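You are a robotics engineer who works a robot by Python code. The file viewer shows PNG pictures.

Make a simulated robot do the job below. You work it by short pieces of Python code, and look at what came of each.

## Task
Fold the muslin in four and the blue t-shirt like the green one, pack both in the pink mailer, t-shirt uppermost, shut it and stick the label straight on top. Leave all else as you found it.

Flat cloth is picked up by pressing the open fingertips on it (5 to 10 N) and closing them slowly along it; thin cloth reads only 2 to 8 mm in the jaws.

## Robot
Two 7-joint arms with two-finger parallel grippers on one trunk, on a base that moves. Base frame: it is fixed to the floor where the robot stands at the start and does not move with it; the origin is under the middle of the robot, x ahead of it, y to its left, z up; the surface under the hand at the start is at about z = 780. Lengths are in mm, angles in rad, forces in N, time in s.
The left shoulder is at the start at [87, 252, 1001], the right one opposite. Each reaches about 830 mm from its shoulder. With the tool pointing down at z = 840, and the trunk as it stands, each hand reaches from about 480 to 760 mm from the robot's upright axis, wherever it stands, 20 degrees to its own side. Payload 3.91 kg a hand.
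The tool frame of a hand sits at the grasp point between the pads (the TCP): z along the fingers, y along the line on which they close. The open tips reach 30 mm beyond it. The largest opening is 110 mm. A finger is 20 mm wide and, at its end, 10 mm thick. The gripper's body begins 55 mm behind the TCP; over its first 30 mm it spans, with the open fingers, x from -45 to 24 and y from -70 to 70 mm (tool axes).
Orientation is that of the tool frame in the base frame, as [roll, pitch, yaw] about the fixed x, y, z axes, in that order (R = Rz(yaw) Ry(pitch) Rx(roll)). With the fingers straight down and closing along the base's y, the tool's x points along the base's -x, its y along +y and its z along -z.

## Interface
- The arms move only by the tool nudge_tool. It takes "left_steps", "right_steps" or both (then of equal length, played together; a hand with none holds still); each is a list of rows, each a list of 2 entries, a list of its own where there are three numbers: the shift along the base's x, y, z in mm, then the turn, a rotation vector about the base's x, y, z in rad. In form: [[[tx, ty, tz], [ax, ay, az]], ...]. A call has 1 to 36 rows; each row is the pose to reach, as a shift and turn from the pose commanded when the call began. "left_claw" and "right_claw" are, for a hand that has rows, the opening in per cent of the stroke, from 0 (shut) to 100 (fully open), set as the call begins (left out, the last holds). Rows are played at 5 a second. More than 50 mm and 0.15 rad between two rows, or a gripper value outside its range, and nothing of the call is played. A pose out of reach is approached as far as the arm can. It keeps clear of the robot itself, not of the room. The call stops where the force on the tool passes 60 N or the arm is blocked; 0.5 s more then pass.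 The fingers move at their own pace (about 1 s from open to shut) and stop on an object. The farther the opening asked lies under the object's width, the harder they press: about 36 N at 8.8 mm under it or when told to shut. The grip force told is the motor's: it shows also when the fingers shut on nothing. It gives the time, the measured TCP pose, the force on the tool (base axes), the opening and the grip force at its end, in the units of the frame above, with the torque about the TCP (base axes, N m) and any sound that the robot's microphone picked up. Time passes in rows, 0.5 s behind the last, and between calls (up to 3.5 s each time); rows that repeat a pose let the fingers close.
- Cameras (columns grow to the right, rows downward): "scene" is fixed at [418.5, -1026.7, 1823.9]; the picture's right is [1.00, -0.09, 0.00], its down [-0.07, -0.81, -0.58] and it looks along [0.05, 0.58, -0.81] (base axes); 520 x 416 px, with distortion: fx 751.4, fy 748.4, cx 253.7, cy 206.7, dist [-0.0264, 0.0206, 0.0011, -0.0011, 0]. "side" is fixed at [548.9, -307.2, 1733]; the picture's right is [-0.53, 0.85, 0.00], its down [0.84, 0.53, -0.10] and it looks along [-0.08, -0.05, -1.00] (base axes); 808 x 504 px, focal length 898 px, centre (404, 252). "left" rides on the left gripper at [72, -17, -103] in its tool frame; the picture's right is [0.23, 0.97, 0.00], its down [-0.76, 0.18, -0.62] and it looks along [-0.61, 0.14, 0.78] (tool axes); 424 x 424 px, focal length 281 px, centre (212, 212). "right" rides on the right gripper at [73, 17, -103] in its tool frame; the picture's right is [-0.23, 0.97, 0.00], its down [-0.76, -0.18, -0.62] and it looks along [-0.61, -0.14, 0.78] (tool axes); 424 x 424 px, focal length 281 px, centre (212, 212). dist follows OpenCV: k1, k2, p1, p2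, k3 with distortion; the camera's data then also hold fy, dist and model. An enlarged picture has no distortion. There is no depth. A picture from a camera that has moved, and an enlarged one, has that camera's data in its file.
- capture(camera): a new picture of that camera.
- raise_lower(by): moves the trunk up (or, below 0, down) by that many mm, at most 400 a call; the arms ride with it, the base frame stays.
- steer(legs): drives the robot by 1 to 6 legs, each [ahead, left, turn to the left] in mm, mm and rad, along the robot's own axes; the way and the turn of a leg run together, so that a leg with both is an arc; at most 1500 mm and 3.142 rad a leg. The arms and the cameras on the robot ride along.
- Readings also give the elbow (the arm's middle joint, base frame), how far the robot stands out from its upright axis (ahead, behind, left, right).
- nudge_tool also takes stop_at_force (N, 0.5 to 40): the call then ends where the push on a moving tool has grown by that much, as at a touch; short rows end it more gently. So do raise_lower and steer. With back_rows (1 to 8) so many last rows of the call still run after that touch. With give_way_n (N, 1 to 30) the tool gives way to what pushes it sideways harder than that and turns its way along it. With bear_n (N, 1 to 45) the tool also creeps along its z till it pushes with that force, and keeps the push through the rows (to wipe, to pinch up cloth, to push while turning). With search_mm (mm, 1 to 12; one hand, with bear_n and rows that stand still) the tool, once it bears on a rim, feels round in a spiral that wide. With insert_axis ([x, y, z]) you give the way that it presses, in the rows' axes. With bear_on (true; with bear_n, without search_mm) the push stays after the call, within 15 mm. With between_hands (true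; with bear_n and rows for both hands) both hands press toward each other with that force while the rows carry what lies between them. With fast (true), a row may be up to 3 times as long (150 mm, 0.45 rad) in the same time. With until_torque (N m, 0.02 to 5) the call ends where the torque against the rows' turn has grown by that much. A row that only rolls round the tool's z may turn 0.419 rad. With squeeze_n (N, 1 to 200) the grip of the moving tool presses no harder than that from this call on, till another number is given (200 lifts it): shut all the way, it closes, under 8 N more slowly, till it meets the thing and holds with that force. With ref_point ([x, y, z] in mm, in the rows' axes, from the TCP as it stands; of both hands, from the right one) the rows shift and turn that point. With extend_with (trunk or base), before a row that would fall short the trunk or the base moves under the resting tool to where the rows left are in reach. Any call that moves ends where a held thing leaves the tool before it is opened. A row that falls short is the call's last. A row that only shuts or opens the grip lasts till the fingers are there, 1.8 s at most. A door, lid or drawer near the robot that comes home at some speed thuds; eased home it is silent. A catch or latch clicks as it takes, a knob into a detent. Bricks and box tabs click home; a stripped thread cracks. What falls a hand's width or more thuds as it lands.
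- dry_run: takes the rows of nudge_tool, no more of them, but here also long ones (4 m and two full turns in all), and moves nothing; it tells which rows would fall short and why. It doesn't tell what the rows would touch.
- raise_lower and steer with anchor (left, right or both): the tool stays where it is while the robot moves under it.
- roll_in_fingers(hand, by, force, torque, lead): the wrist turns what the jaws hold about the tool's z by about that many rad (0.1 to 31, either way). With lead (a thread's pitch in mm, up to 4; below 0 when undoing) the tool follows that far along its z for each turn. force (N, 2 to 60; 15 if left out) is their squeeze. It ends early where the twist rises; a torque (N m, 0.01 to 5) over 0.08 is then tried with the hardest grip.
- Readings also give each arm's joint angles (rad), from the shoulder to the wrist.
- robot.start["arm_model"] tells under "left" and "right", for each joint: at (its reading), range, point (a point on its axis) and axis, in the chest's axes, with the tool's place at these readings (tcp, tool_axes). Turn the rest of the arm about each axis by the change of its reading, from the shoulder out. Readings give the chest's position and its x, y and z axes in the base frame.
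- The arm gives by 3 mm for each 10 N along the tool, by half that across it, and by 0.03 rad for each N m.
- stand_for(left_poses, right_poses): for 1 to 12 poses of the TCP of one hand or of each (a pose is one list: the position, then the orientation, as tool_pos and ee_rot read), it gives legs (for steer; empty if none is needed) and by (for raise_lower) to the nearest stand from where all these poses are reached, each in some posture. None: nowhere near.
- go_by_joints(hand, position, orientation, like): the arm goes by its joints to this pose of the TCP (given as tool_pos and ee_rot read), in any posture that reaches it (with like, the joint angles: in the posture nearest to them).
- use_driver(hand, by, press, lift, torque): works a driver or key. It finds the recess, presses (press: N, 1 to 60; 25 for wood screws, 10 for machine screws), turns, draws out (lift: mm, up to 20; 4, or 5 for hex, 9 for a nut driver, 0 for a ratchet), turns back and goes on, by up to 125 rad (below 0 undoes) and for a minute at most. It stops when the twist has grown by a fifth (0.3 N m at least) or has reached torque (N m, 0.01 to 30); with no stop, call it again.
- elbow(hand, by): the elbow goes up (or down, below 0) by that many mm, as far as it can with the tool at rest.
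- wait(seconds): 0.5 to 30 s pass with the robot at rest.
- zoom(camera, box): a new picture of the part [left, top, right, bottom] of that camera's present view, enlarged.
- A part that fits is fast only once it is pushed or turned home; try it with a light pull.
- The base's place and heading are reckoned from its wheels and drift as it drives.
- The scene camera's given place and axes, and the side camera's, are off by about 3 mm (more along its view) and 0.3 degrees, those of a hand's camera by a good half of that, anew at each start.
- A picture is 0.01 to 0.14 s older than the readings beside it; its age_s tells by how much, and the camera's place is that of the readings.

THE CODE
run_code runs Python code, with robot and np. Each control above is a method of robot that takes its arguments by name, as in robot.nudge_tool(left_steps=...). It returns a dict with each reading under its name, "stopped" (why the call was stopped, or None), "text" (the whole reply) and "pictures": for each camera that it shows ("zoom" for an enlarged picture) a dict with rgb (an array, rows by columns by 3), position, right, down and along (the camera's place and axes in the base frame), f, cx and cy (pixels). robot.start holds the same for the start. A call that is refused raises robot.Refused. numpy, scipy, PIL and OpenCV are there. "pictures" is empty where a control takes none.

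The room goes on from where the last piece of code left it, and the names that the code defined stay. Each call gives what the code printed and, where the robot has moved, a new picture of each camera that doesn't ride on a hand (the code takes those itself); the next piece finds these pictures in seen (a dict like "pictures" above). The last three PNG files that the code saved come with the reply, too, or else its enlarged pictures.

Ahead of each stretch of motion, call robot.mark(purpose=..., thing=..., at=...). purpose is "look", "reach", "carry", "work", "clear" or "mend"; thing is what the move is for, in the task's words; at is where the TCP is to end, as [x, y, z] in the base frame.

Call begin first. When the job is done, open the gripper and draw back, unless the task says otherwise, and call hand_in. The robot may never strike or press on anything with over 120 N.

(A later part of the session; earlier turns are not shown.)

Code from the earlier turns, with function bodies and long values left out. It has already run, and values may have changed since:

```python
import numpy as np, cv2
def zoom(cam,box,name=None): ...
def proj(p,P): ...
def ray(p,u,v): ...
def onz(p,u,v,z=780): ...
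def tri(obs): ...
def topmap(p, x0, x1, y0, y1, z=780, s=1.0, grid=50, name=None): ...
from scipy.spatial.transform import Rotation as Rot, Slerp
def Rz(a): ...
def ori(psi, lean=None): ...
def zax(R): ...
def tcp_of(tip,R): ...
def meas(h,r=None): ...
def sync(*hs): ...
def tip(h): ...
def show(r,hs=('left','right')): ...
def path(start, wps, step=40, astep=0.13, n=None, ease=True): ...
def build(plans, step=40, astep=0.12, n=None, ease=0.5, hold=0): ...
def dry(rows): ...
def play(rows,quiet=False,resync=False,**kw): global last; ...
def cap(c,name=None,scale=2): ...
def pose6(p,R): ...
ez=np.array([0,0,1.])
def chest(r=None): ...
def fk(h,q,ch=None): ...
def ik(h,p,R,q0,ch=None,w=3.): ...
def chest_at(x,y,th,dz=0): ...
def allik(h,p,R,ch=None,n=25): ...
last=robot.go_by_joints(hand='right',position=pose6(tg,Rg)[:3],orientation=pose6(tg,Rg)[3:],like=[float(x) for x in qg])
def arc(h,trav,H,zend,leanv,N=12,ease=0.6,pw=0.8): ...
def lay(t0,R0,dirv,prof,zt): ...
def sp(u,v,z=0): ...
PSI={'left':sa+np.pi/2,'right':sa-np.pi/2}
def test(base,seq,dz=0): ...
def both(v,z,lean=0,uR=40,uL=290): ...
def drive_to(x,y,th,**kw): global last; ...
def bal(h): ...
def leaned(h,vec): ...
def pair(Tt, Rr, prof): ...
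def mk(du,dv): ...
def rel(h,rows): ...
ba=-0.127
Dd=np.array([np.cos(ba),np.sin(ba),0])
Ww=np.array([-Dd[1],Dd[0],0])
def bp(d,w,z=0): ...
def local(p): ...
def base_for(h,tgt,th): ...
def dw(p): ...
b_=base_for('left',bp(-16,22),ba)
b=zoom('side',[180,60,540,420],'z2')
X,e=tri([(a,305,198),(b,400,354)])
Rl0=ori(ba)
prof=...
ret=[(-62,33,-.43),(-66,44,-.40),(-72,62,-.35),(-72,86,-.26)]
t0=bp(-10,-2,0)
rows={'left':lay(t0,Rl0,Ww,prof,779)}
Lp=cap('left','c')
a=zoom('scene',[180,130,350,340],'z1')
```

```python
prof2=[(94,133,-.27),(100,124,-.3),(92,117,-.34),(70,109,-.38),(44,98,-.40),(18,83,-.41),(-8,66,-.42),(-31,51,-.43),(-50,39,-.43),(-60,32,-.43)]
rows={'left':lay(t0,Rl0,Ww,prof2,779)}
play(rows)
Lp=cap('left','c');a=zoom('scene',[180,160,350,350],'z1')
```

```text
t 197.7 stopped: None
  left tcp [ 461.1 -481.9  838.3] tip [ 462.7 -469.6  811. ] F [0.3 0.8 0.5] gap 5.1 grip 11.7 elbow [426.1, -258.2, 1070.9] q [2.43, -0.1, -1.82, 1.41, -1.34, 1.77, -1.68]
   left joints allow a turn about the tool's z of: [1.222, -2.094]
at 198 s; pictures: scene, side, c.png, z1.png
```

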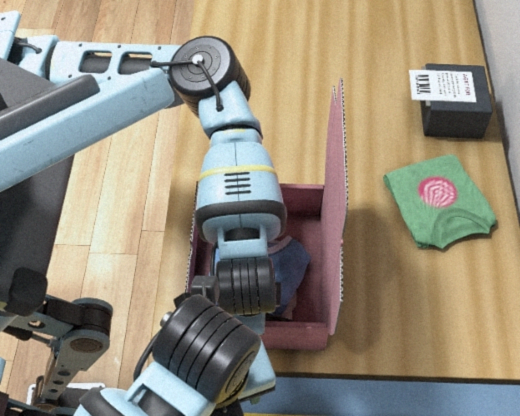

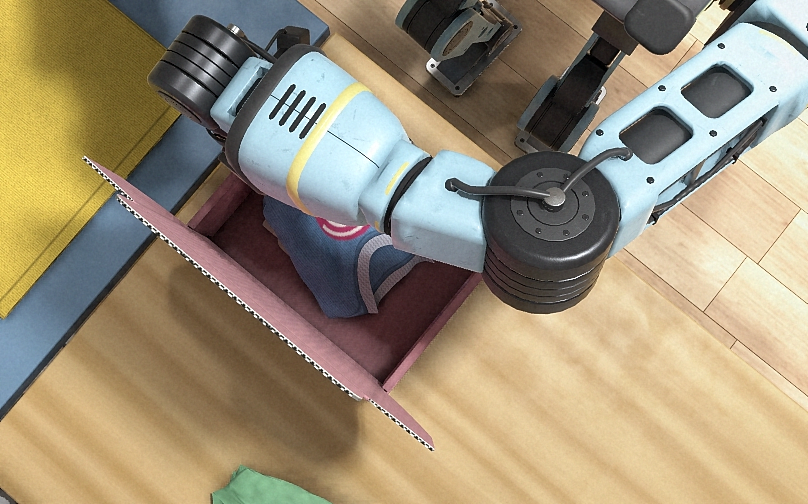

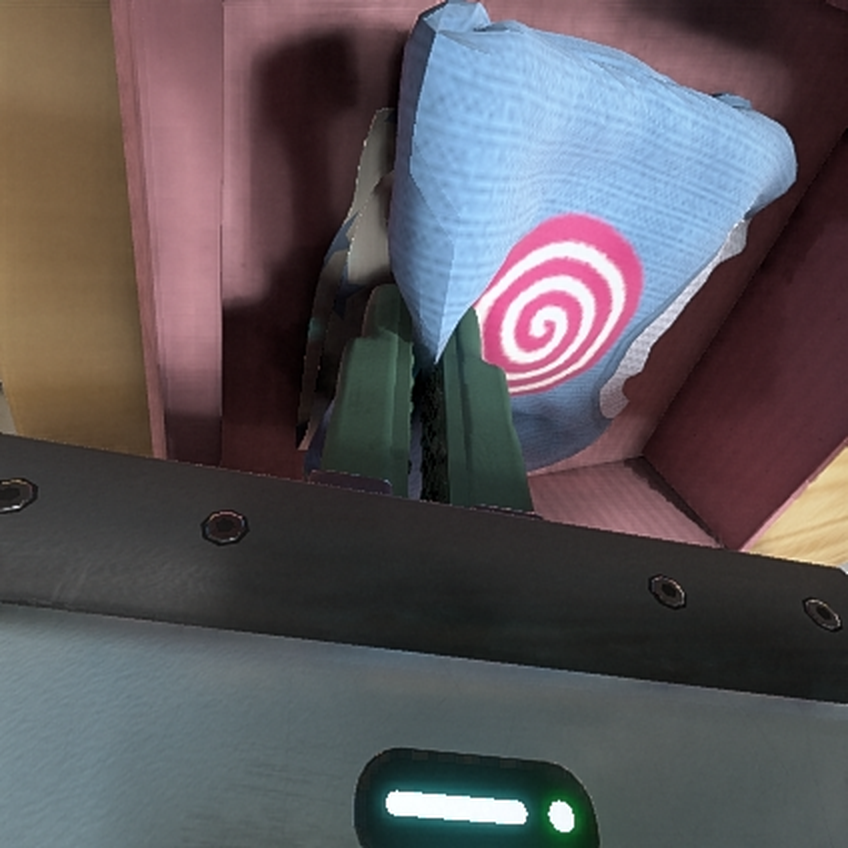

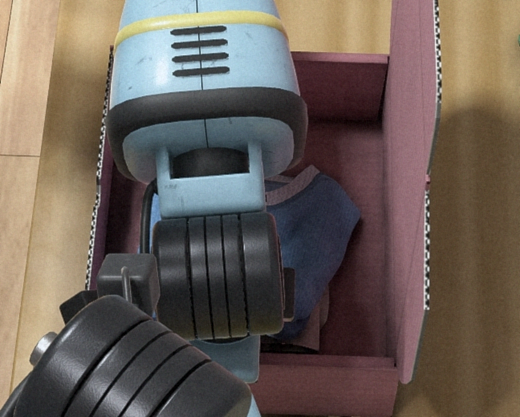

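```python
ret=[(-60,33,-.43),(-64,42,-.41),(-70,58,-.36),(-72,80,-.28),(-66,108,-.2)]
rows=lay(t0,Rl0,Ww,ret,779)
robot.mark(purpose='clear',thing='blue t-shirt',at=[float(x) for x in rows[-1][0]])
play({'left':rows},left_claw=24,squeeze_n=30,quiet=True)
Lp=cap('left','c')
rows=build({'left':[(bp(-25,-10,990),ori(ba+0.25,-Ww*0.05)),(bp(-25,120,1055),ori(ba+0.9,Ww*0.15)),(bp(-10,215,1075),ori(ba+1.45,Ww*0.35))]},step=45,astep=0.14,ease=0.3)
r=dry(rows)
robot.mark(purpose='reach',thing='pink mailer',at=[float(x) for x in rows['left'][-1][0]])
play(rows,left_claw=30)
a=zoom('scene',[180,160,350,350],'z1');b=zoom('side',[180,60,540,420],'z2')
```

```text
every row is in reach
t 202.7 stopped: None
  left tcp [ 497.7 -194.1 1075. ] tip [ 496.4 -204.3 1046.8] F [0.2 0.3 0.5] gap 33.1 grip 0.1 elbow [330.0, 79.1, 1109.0] q [2.72, 0.97, -1.49, 1.71, -0.94, 1.75, -0.77]
   left joints allow a turn about the tool's z of: [2.269, -3.84]
at 203 s; pictures: scene, side, c.png, z1.png, z2.png
```

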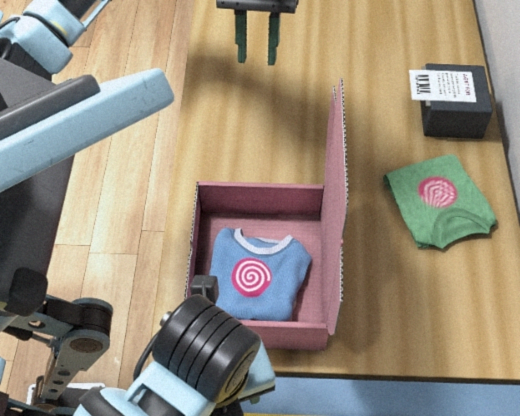

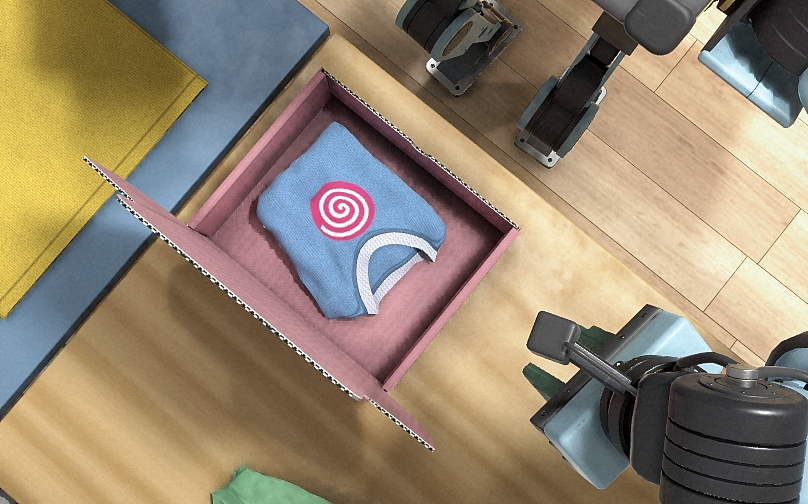

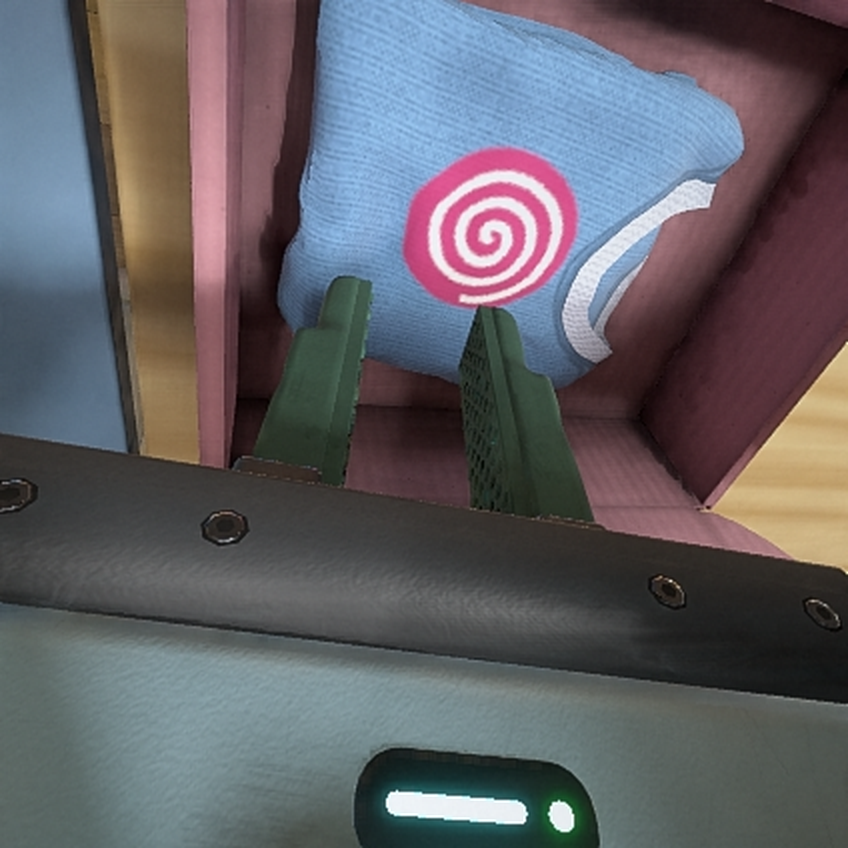

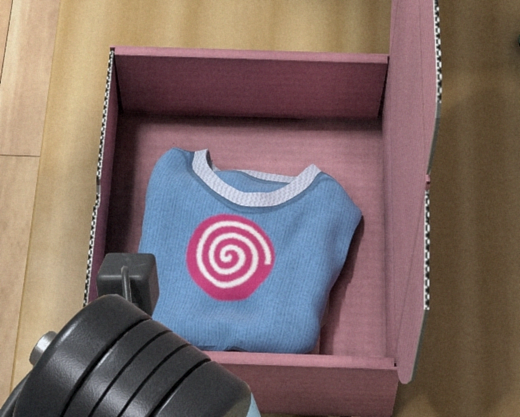

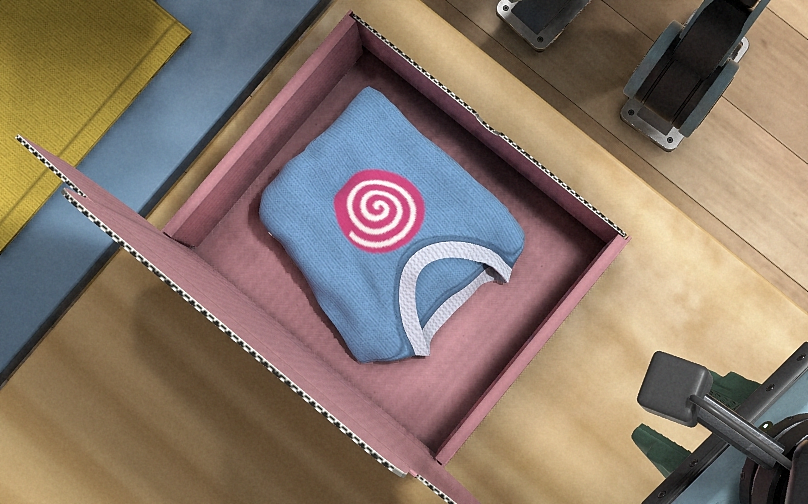

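```python
print('print centre',tri([(a,228,256),(b,377,208)]));print('neck front',tri([(a,252,197),(b,412,258)]));print('neck far pt',tri([(a,316,164),(b,428,355)]));print('neck near pt',tri([(a,208,150),(b,512,268)]))
topmap(b,350,620,-560,-260,z=815,s=2.8,grid=20,name='c');
```

```text
print centre (array([ 467.6, -435.9,  810.9]), [0.13082486195280585, 0.1308248619528069])
neck front (array([ 487.4, -393.4,  819.9]), [1.3824262705578028, 1.3824262705578405])
neck far pt (array([ 540.7, -347. ,  786. ]), [1.5651128307370723, 1.5651128307370874])
neck near pt (array([ 456. , -329.2,  791.4]), [5.7807428274621415, 5.780742827462296])
at 203 s; pictures: c.png
```

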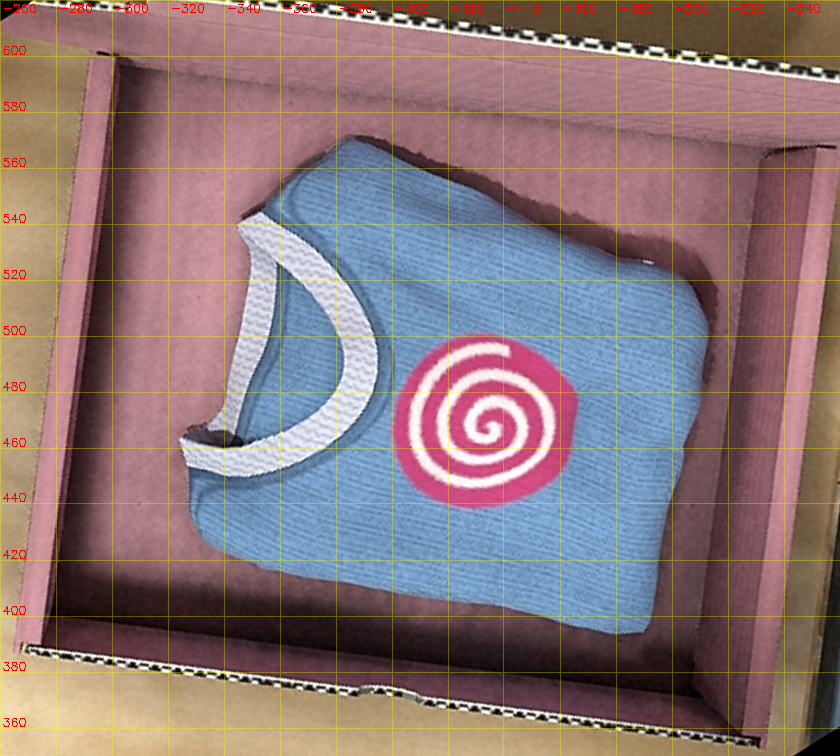

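```python
HD,HZ,FW=104.5,847.,119.
SIDE={'left':1,'right':-1}
HOFF={'left':np.array([1,-2.5,-2.]),'right':np.array([3,2.5,4.])}   # d,w,z offsets of each hand's frame
def lidax(be): return -np.sin(be)*Dd+np.cos(be)*ez, -np.cos(be)*Dd-np.sin(be)*ez
def frame(x,z):
    z=z/np.linalg.norm(z);x=x-(x@z)*z;x/=np.linalg.norm(x);return Rot.from_matrix(np.stack([x,np.cross(z,x),z],1))
def flap(h,phi,be=0,r=35,a=150,gam=0.6,back=0,n=0):
    s=SIDE[h];Lu,Ln=lidax(be);o=HOFF[h]
    Fd=s*Ww*np.cos(phi)+Ln*np.sin(phi);Fn=-s*Ww*np.sin(phi)+Ln*np.cos(phi)
    t=bp(HD+o[0],s*FW+o[1],HZ+o[2])+a*Lu+r*Fd+n*Fn
    z=-(np.cos(gam)*Lu+np.sin(gam)*Fd);R=frame(-Fd,z)
    return (tcp_of(t-back*z,R),R)
rad=np.radians
pre=build({h:[flap(h,0,back=62)] for h in PSI},step=35)
seq={h:pre[h]+[flap(h,0)]+[flap(h,rad(p)) for p in (25,50,75,100)] for h in PSI}
r=dry(seq)
for h in PSI: print(h,end=' ');r=dry({h:seq[h]+[flap(h,rad(p)) for p in (115,130,140)]})
print('swing',end=' ');r=dry({h:seq[h]+[flap(h,rad(95),rad(b)) for b in (15,30,45,55)] for h in PSI})
```

```text
every row is in reach
left every row is in reach
right every row is in reach
swing left hand would fall short: row 13, 14, 15 (row 13: joint 4 at its end (1 is at the shoulder); short by 19.0 mm and 0.122 rad; the last pose is in reach with the trunk moved by 100.0 mm; with extend_with the robot looks for a place from which the rows are in reach)
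right hand would fall short: row 14, 15 (row 14: joint 4 at its end (1 is at the shoulder); short by 14.0 mm and 0.07 rad; another posture of the arm reaches the last pose; with extend_with the robot looks for a place from which the rows are in reach)
at 203 s; pictures: scene, side
```

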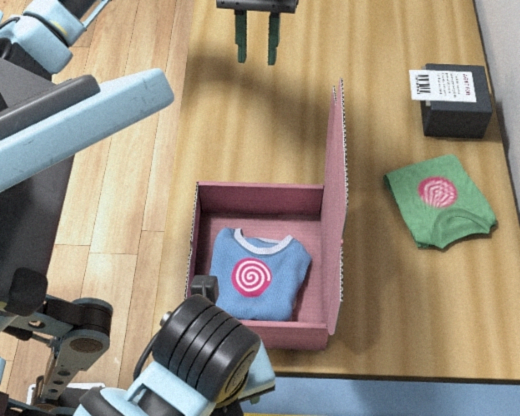

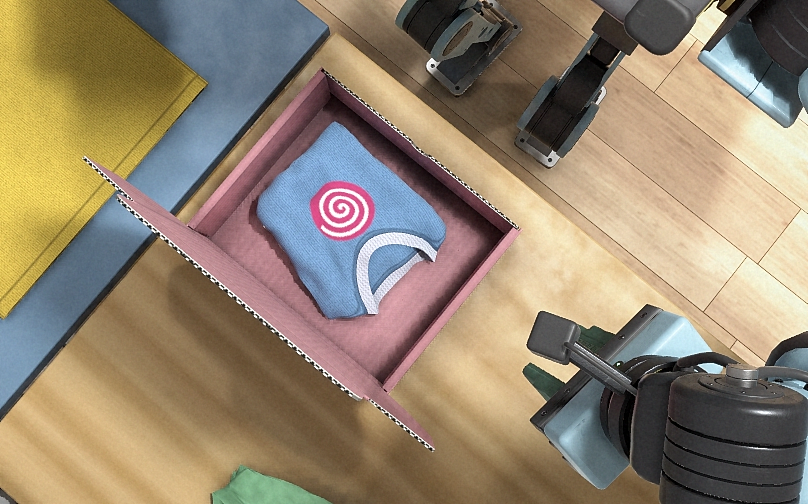

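```python
robot.mark(purpose='reach',thing='pink mailer',at=[float(x) for x in flap('left',0)[0]])
play(pre,left_claw=28,right_claw=28)
Lp=cap('left','c');Rp=cap('right','b')
```

```text
t 204.5 stopped: None
  left tcp [ 611.  -221.2 1071.1] tip [ 608.9 -238.1 1046.4] F [-0.1  0.6  0.1] gap 30.1 grip 0.0 elbow [381.1, 25.0, 1099.0] q [2.57, 0.78, -1.49, 1.23, -0.9, 1.66, -0.94]
  right tcp [ 561.4 -624.8 1076.8] tip [ 563.4 -607.9 1052.1] F [-0.1 -0.3 -0.1] gap 41.8 grip 0.0 elbow [292.9, -856.0, 1112.0] q [2.58, 0.62, -1.49, 1.25, -0.9, 1.55, -0.8]
   left joints allow a turn about the tool's z of: [2.094, -4.189] | right joints allow a turn about the tool's z of: [4.014, -2.269]
at 205 s; pictures: scene, side, c.png, b.png
```

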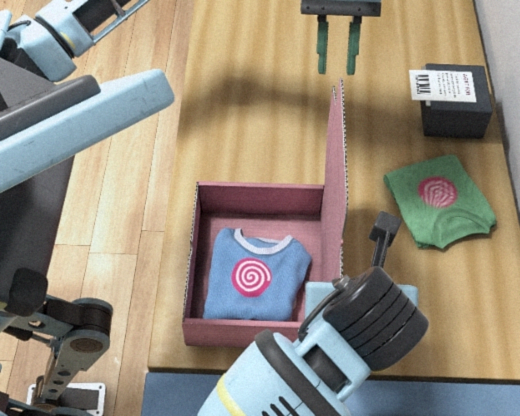

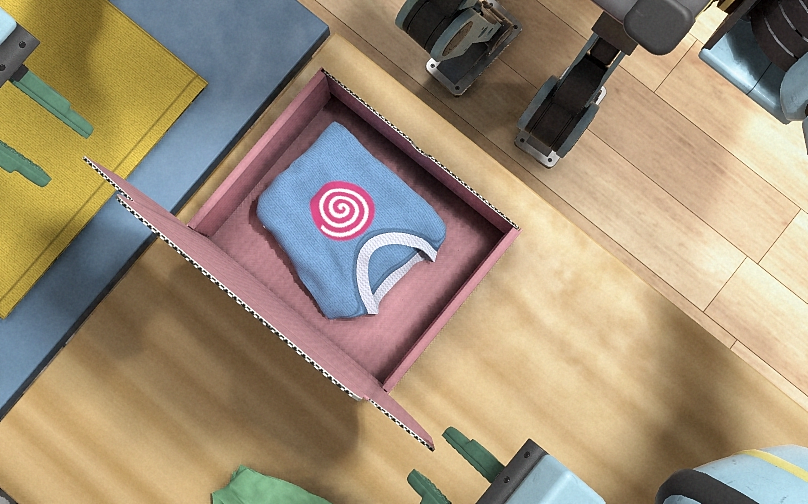

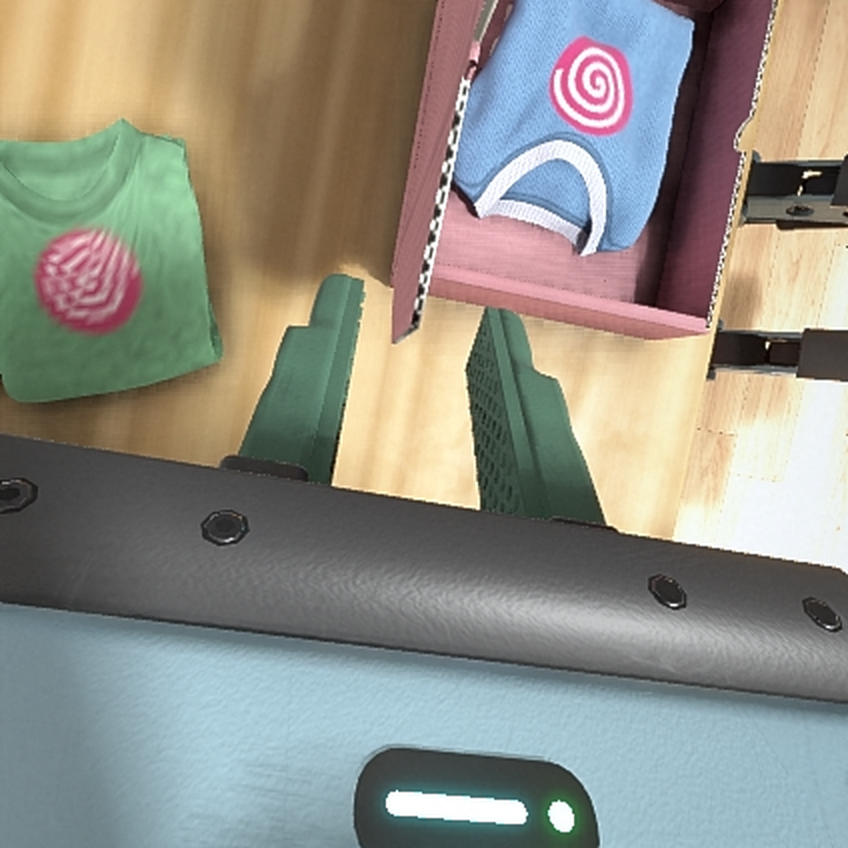

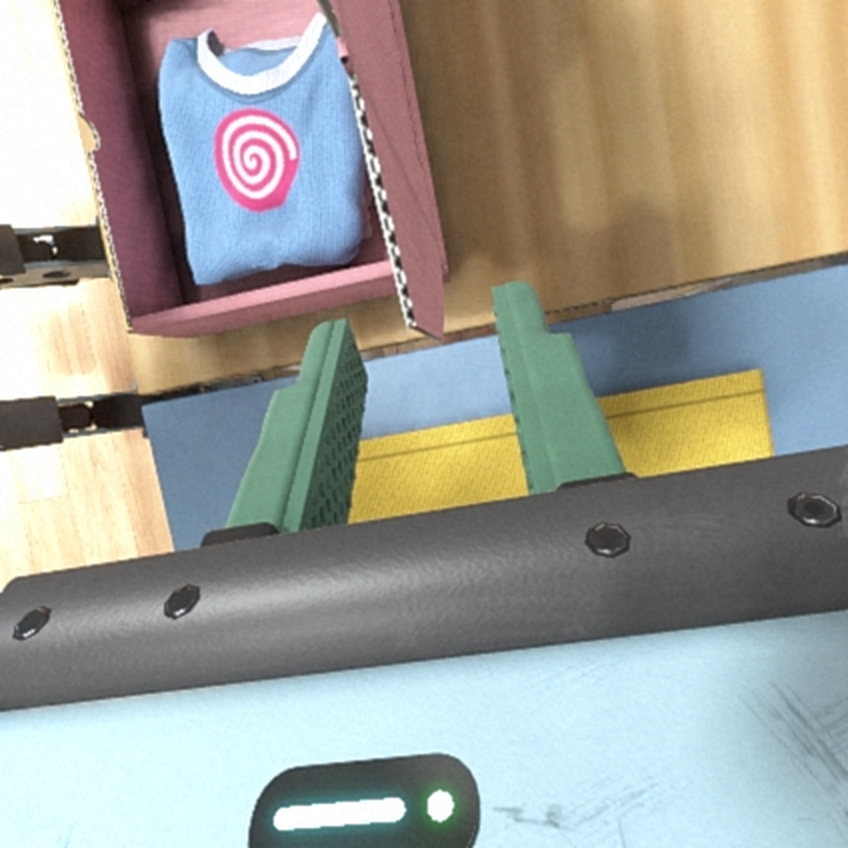

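```python
print('L outer',dw(onz(Lp,415/2,326/2,1021)),'inner',dw(onz(Lp,466/2,80/2,1046)),'front corner',dw(onz(Lp,707/2,330/2,846)))
print('R outer',dw(onz(Rp,412/2,326/2,1027)),'inner',dw(onz(Rp,354/2,80/2,1052)),'front corner',dw(onz(Rp,131/2,330/2,852)))
b=zoom('side',[0,20,200,250],'z1');b2=zoom('side',[340,370,540,504],'z2')
print(dw(tip('left')),dw(tip('right')))
```

```text
L outer [ 105.8  182.2 1021. ] inner [ 106.9  119.9 1046. ] front corner [-103.1  126.4  846. ]
R outer [ 101.4 -179.9 1027. ] inner [ 101.8 -116.6 1052. ] front corner [-109.5 -123.9  852. ]
[ 105.7  185.8 1046.4] [ 107.4 -186.8 1052.1]
at 205 s; pictures: z1.png, z2.png
```

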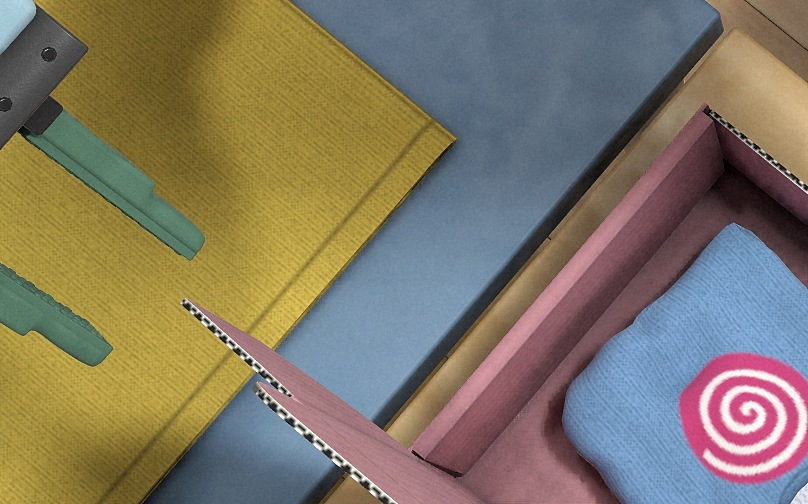

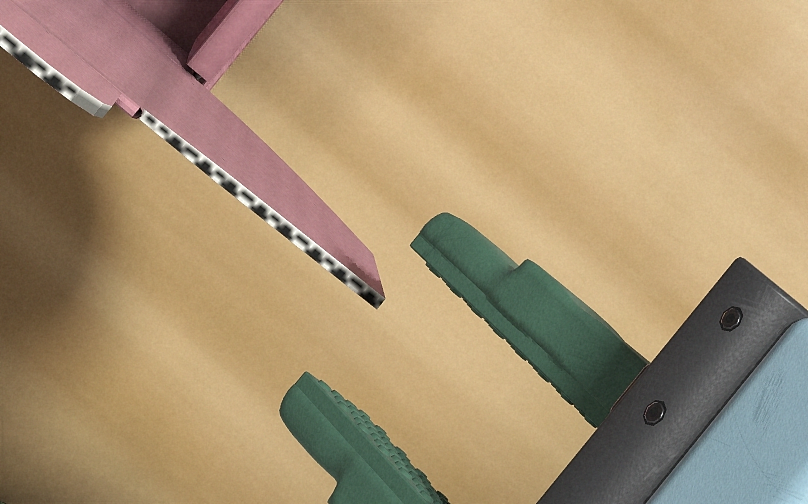

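```python
HOFF={'left':np.array([1.8,-0.5,-2.]),'right':np.array([-2.9,2.3,4.])}
rows={h:[flap(h,0,back=b) for b in (54,36,16,4,0)] for h in PSI}
play(rows,left_claw=22,right_claw=22,quiet=True)
robot.mark(purpose='work',thing='pink mailer',at=[float(x) for x in flap('left',rad(100))[0]])
play({h:[flap(h,0)]*2 for h in PSI},left_claw=5,right_claw=5,squeeze_n=10)
def FT(): 
    for h in PSI: print(h,'F(d,w,z)',np.round([np.dot(last[h+'_ft_force'],v) for v in (Dd,Ww,ez)],1),'T',last[h+'_ft_torque'],'gap',last[h+'_finger_gap'])
FT()
play({h:[flap(h,rad(p)) for p in (3,9,17,25,33,40,45)] for h in PSI});FT()
cap('left','c');cap('right','b');
```

```text
t 207.6 stopped: None
  left tcp [ 607.8 -253.3 1019.2] tip [ 605.7 -270.2  994.5] F [0.1 0.7 0.7] gap 8.2 grip 0.2 elbow [385.9, 28.0, 1077.9] q [2.48, 0.79, -1.5, 1.37, -0.94, 1.51, -0.9]
  right tcp [ 560.4 -589.6 1025.5] tip [ 562.5 -572.7 1000.8] F [ 0.1 -0.2  0.3] gap 7.7 grip 0.1 elbow [299.1, -858.0, 1093.9] q [2.52, 0.63, -1.53, 1.4, -0.94, 1.4, -0.74]
   left joints allow a turn about the tool's z of: [2.094, -4.189] | right joints allow a turn about the tool's z of: [4.014, -2.269]
left F(d,w,z) [0.  0.7 0.7] T [-0.01, 0.01, -0.01] gap 8.2
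right F(d,w,z) [ 0.1 -0.2  0.3] T [0.0, 0.01, 0.0] gap 7.7
t 209.5 stopped: None
  left tcp [ 569.5 -263.2 1019.7] tip [ 579.9 -276.7  995. ] F [0.6 3.2 0.4] gap 5.6 grip 2.2 elbow [343.3, 73.2, 1094.8] q [2.64, 0.96, -1.61, 1.88, -1.32, 1.21, 0.2]
  right tcp [ 525.3 -571.3 1025.1] tip [ 538.7 -560.8 1000.4] F [-0.6 -3.2 -0.7] gap 5.4 grip 2.6 elbow [263.9, -882.9, 1120.0] q [2.65, 0.73, -1.6, 1.87, -1.38, 1.17, 0.41]
   left joints allow a turn about the tool's z of: [3.142, -2.793] | right joints allow a turn about the tool's z of: [2.618, -3.316]
left F(d,w,z) [0.2 3.3 0.4] T [0.01, 0.11, -0.11] gap 5.6
right F(d,w,z) [-0.2 -3.3 -0.7] T [0.06, -0.02, 0.08] gap 5.4
at 209 s; pictures: scene, side, c.png, b.png
```

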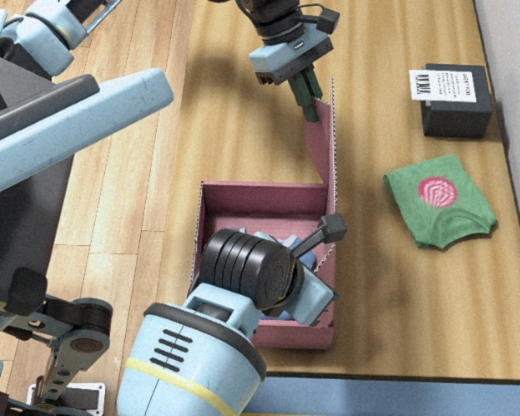

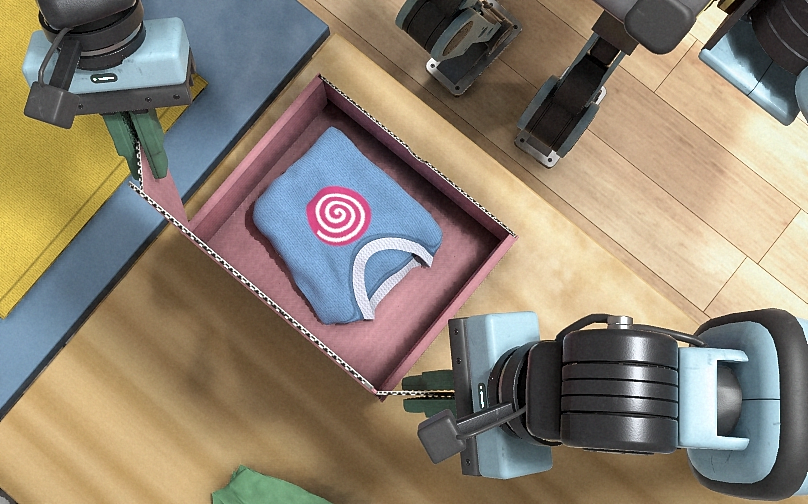

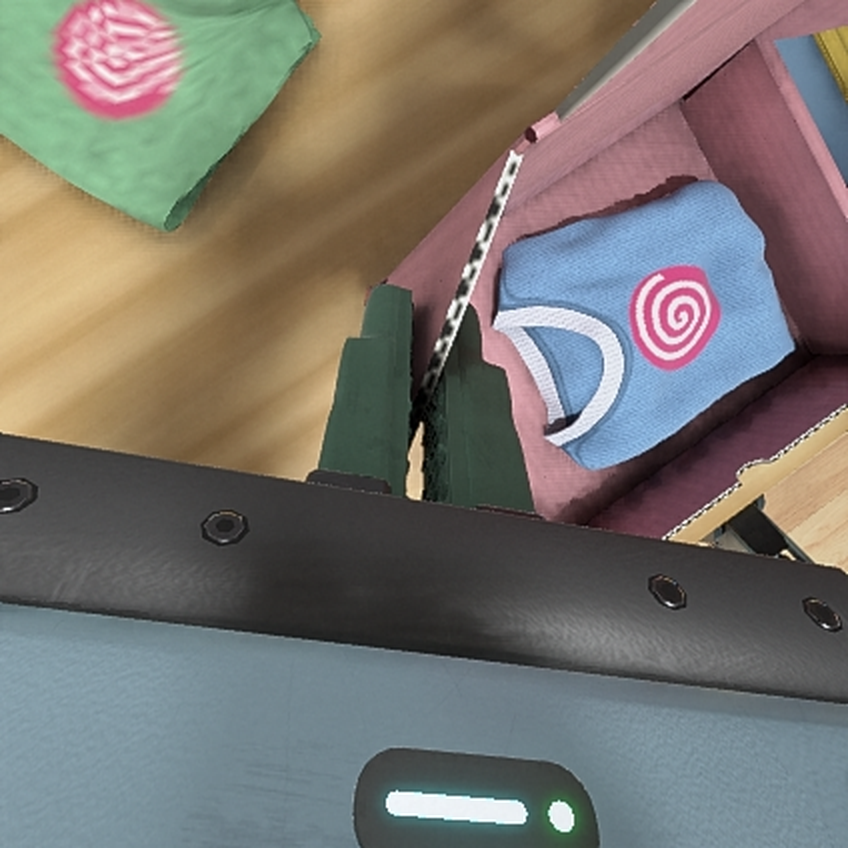

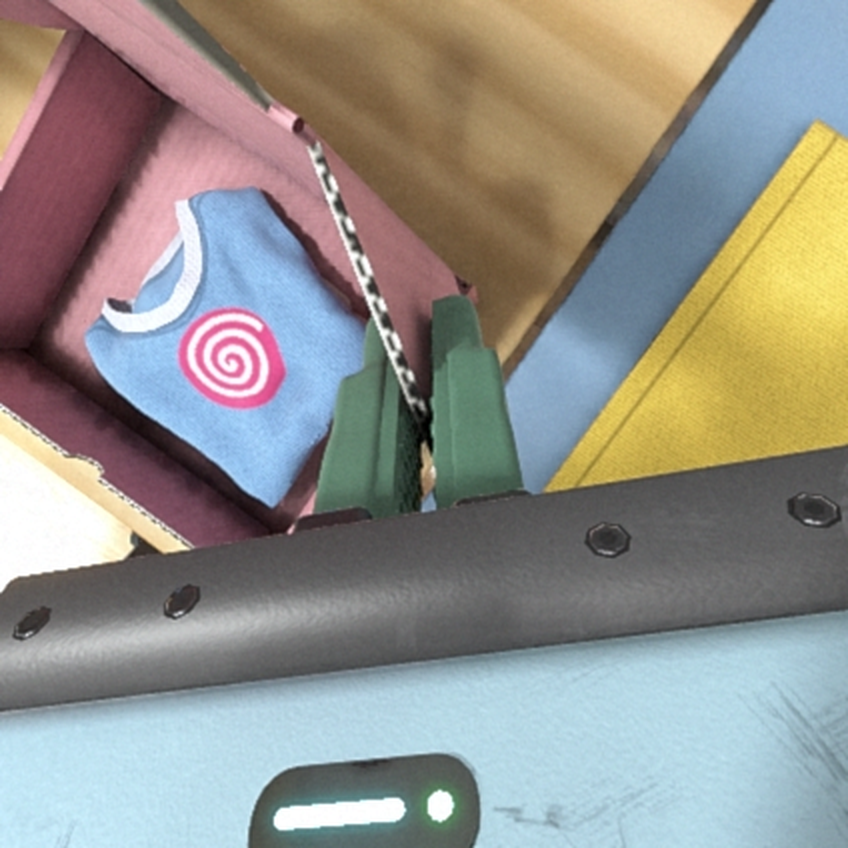

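```python
s1=zoom('side',[110,50,350,260],'z1');s2=zoom('side',[340,200,540,420],'z2');c1=zoom('scene',[180,65,360,355],'z3')
```

```text
at 209 s; pictures: z1.png, z2.png, z3.png
```

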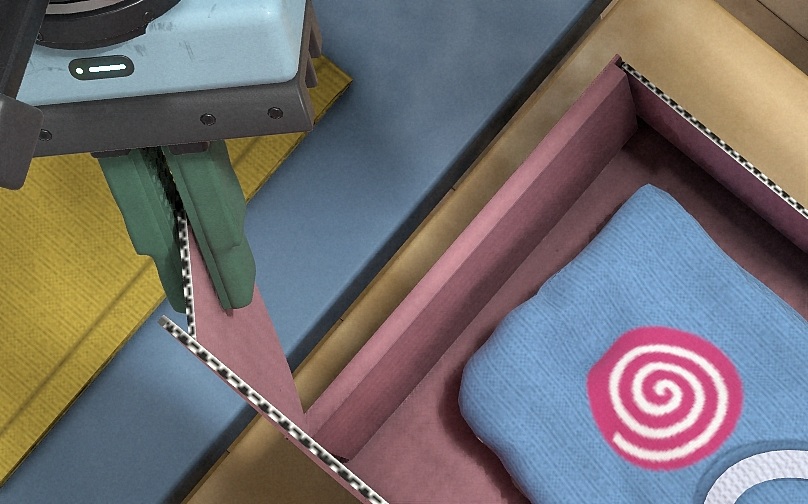

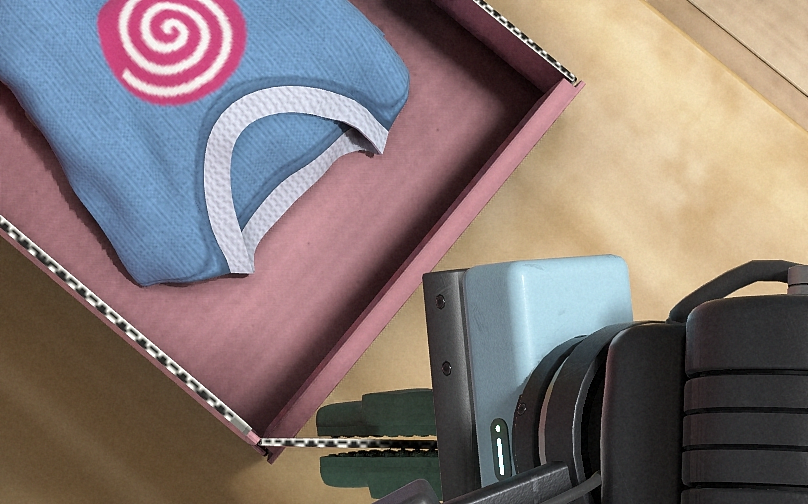

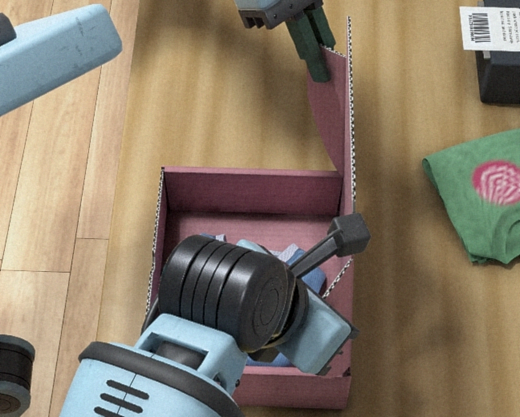

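```python
print('front corners',dw(onz(s1,617,55,849)),dw(onz(s2,584,83,847)),'tuck corner',dw(tri([(s2,228,420),(c1,349,17)])[0]))
rows={h:[flap(h,rad(p)) for p in (50,58,66,74,82,90,97,103,107,108)] for h in PSI}
r=dry(rows)
if 'every row' in r['text']:
    play(rows);FT()
    cap('left','c');cap('right','b');s1=zoom('side',[100,50,540,440],'z1')
```

```text
front corners [ -98.6 -128.4  849. ] [-97.8 131.3 847. ] tuck corner [  94.9  106.2 1114. ]
every row is in reach
t 211.9 stopped: None
  left tcp [ 550.4 -313.4 1020.2] tip [ 567.1 -310.3  995.4] F [0.7 3.3 0.8] gap 5.4 grip 1.4 elbow [398.0, -30.7, 1133.0] q [2.66, 0.58, -1.57, 1.94, -1.72, 1.72, 1.62]
  right tcp [ 519.6 -516.9 1025.5] tip [ 535.1 -524.1 1000.8] F [-1.  -2.2 -1.3] gap 5.1 grip 1.2 elbow [325.0, -764.1, 1158.0] q [2.7, 0.31, -1.6, 1.78, -1.67, 1.71, 1.73]
   left joints allow a turn about the tool's z of: [4.538, -1.396] | right joints allow a turn about the tool's z of: [1.222, -4.712]
left F(d,w,z) [0.3 3.4 0.8] T [-0.07, 0.09, -0.03] gap 5.4
right F(d,w,z) [-0.7 -2.3 -1.3] T [-0.02, -0.04, -0.05] gap 5.1
at 212 s; pictures: scene, side, c.png, b.png, z1.png
```

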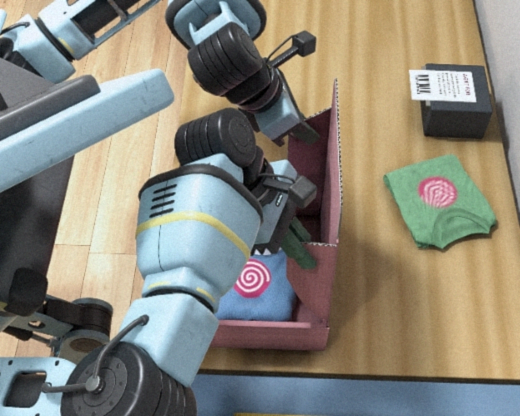

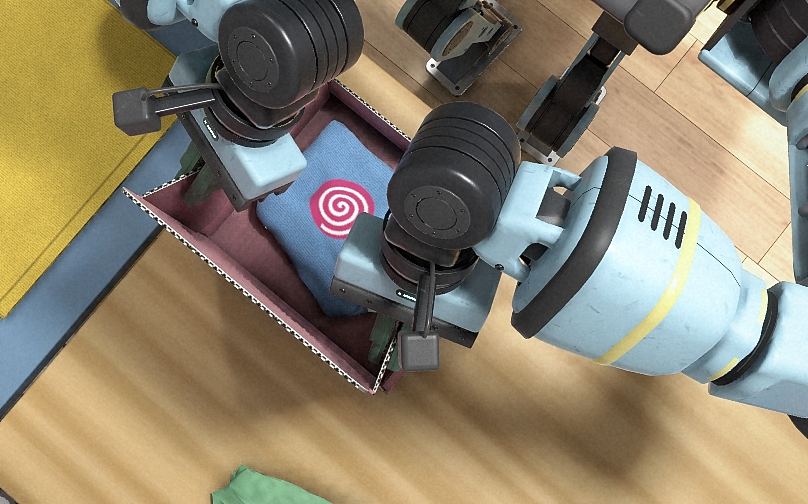

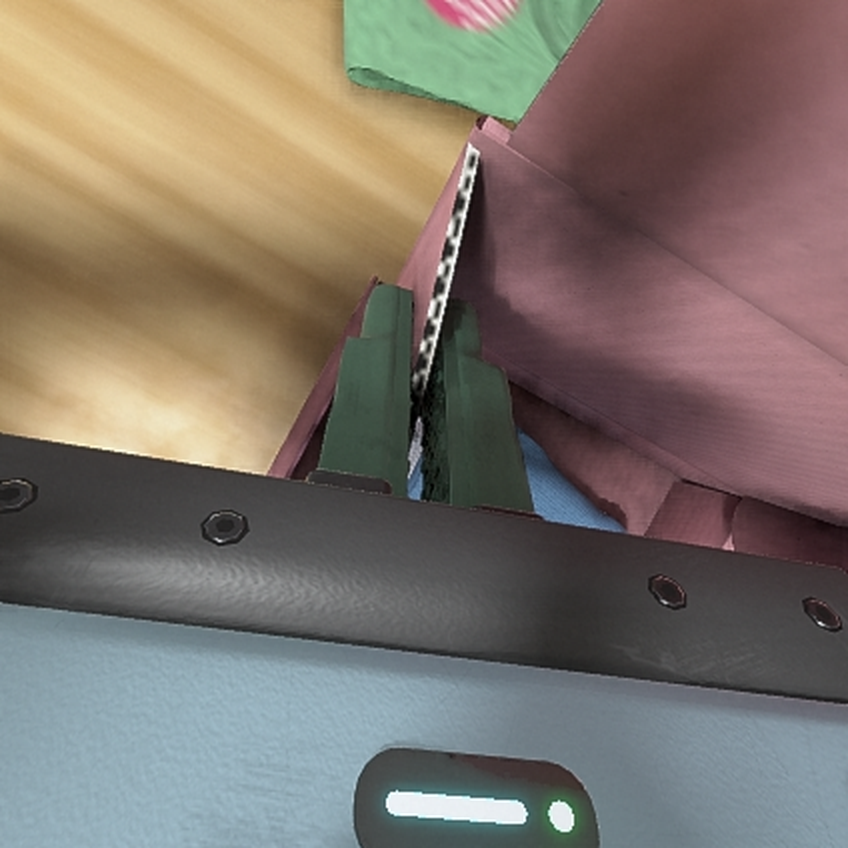

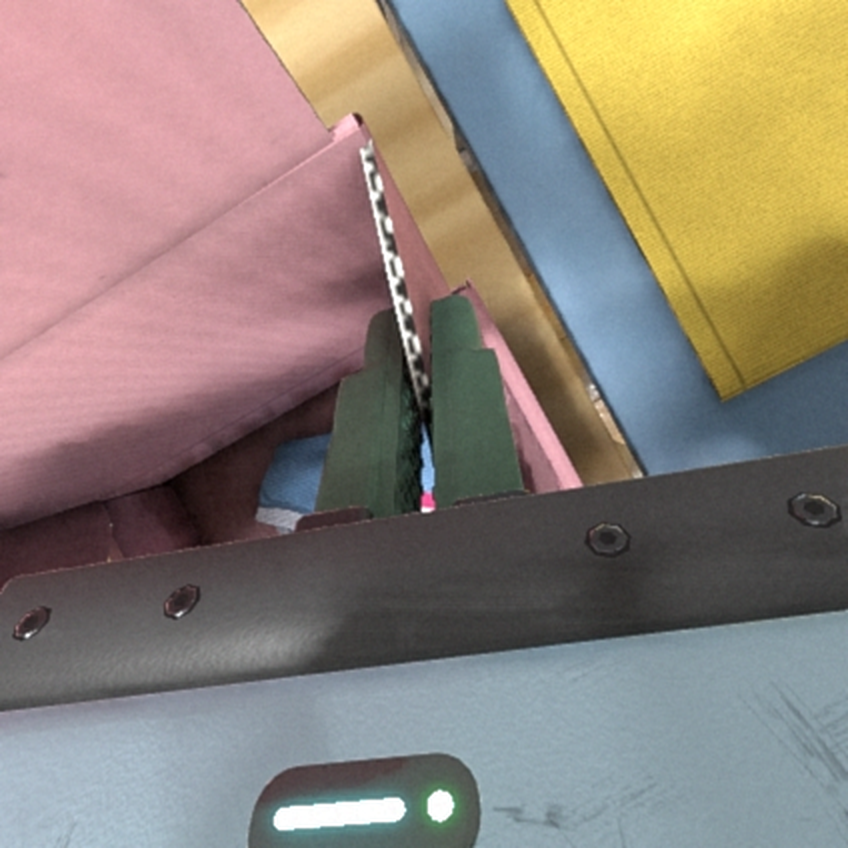

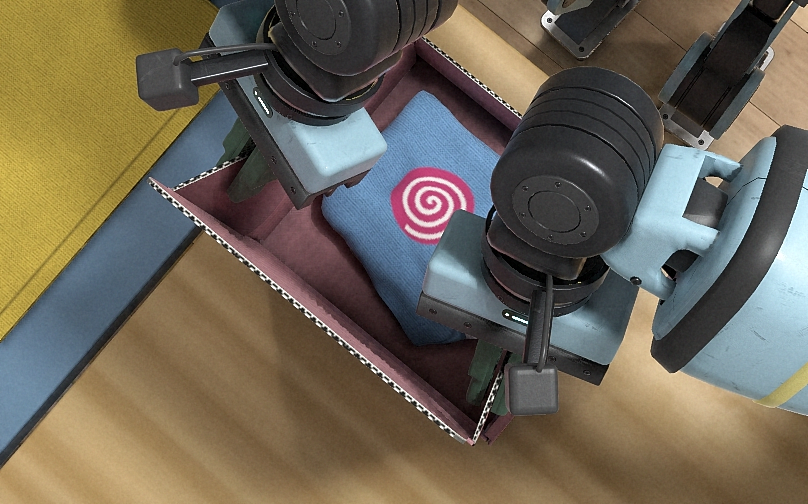

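```python
play({h:[flap(h,rad(p)) for p in (103,97,95,95,95)] for h in PSI},quiet=True);FT()
s1=zoom('side',[100,50,540,440],'z1');cap('left','c');
```

```text
left F(d,w,z) [0.7 1.9 0.5] T [-0.02, 0.08, -0.04] gap 5.1
right F(d,w,z) [-0.6 -1.3 -0.5] T [-0.04, -0.05, -0.07] gap 5.0
at 213 s; pictures: scene, side, z1.png, c.png
```

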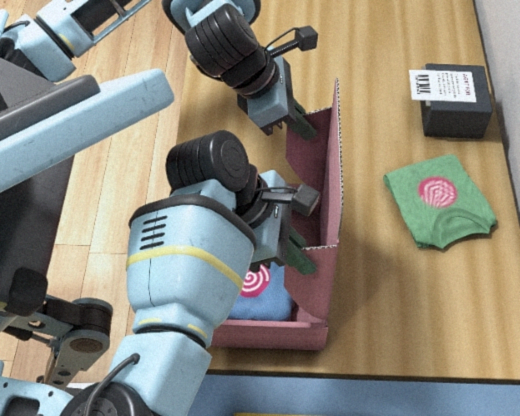

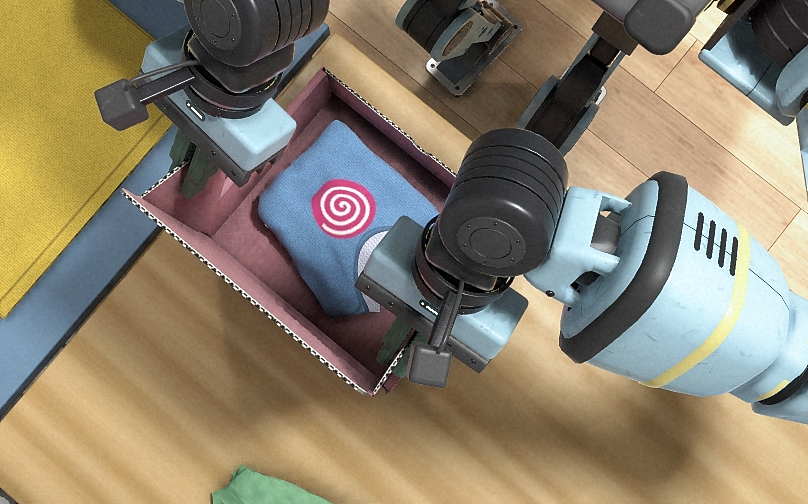

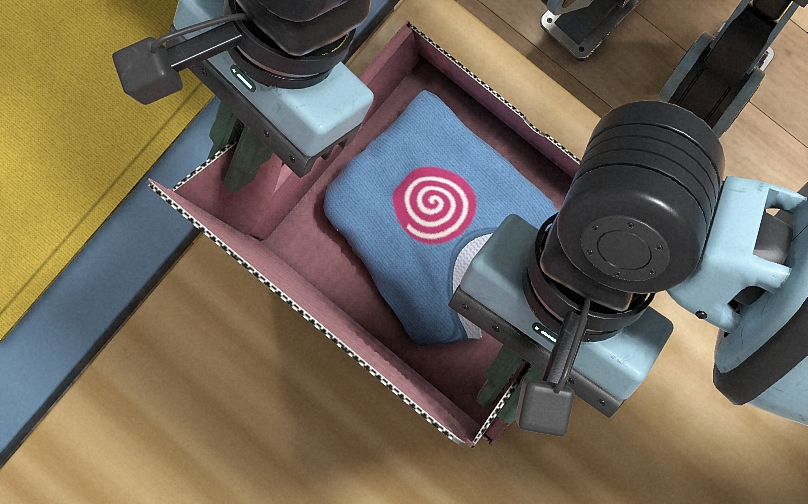

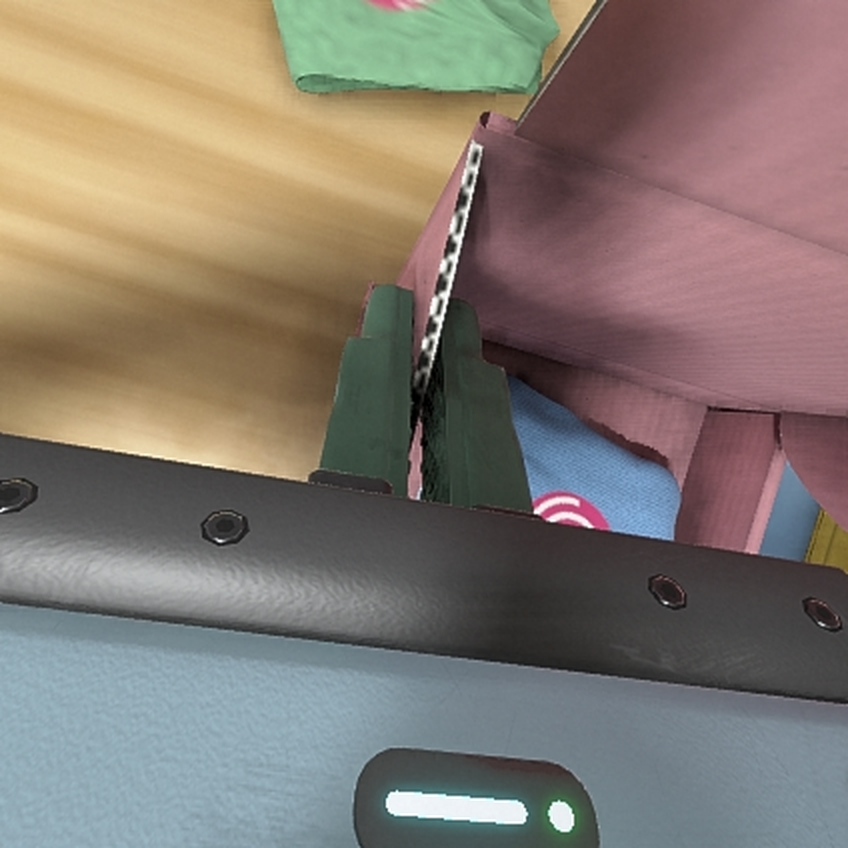

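```python
import inspect
ps=cap('scene','s.png'); pd=cap('side','d.png')
print(last['text'])
```

```text
time_s: 213.0
left_tool_pos: [549.4, -302.6, 1019.9]
left_ee_rot: [3.138, -0.599, -0.04]
left_ft_force: [0.9, 1.8, 0.5]
left_mean force: [0.61, 1.75, 0.4]
left_ft_torque: [-0.02, 0.08, -0.04]
left_finger_gap: 5.1
left_grip_force: 1.0
left_joint angles: [2.63, 0.688, -1.524, 1.998, -1.719, 1.616, 1.382]
left_elbow: [388.0, 1.1, 1119.0]
right_tool_pos: [515.9, -527.2, 1026.0]
right_ee_rot: [-3.138, -0.599, -0.216]
right_ft_force: [-0.8, -1.2, -0.5]
right_mean force: [-0.56, -1.35, -0.59]
right_ft_torque: [-0.04, -0.05, -0.07]
right_finger_gap: 5.0
right_grip_force: 0.8
right_joint angles: [2.674, 0.417, -1.555, 1.868, -1.688, 1.618, 1.522]
right_elbow: [316.0, -795.9, 1148.0]
left joints allow a turn about the tool's z of: [4.363, -1.571]
right joints allow a turn about the tool's z of: [1.396, -4.538]
trunk travel left (down, up): [-261.0, 253.0]
robot x, y, heading: [-0.9, -390.8, -0.125]
stands out: [560.0, 320.0, 500.0, 420.0]
chest position: [68.1, -401.6, 1012.9]
chest axes: [[0.8057, -0.1043, -0.5831], [0.1283, 0.9917, 0.0], [0.5783, -0.0748, 0.8124]]
at 213 s; pictures: s.png.png, d.png.png
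```

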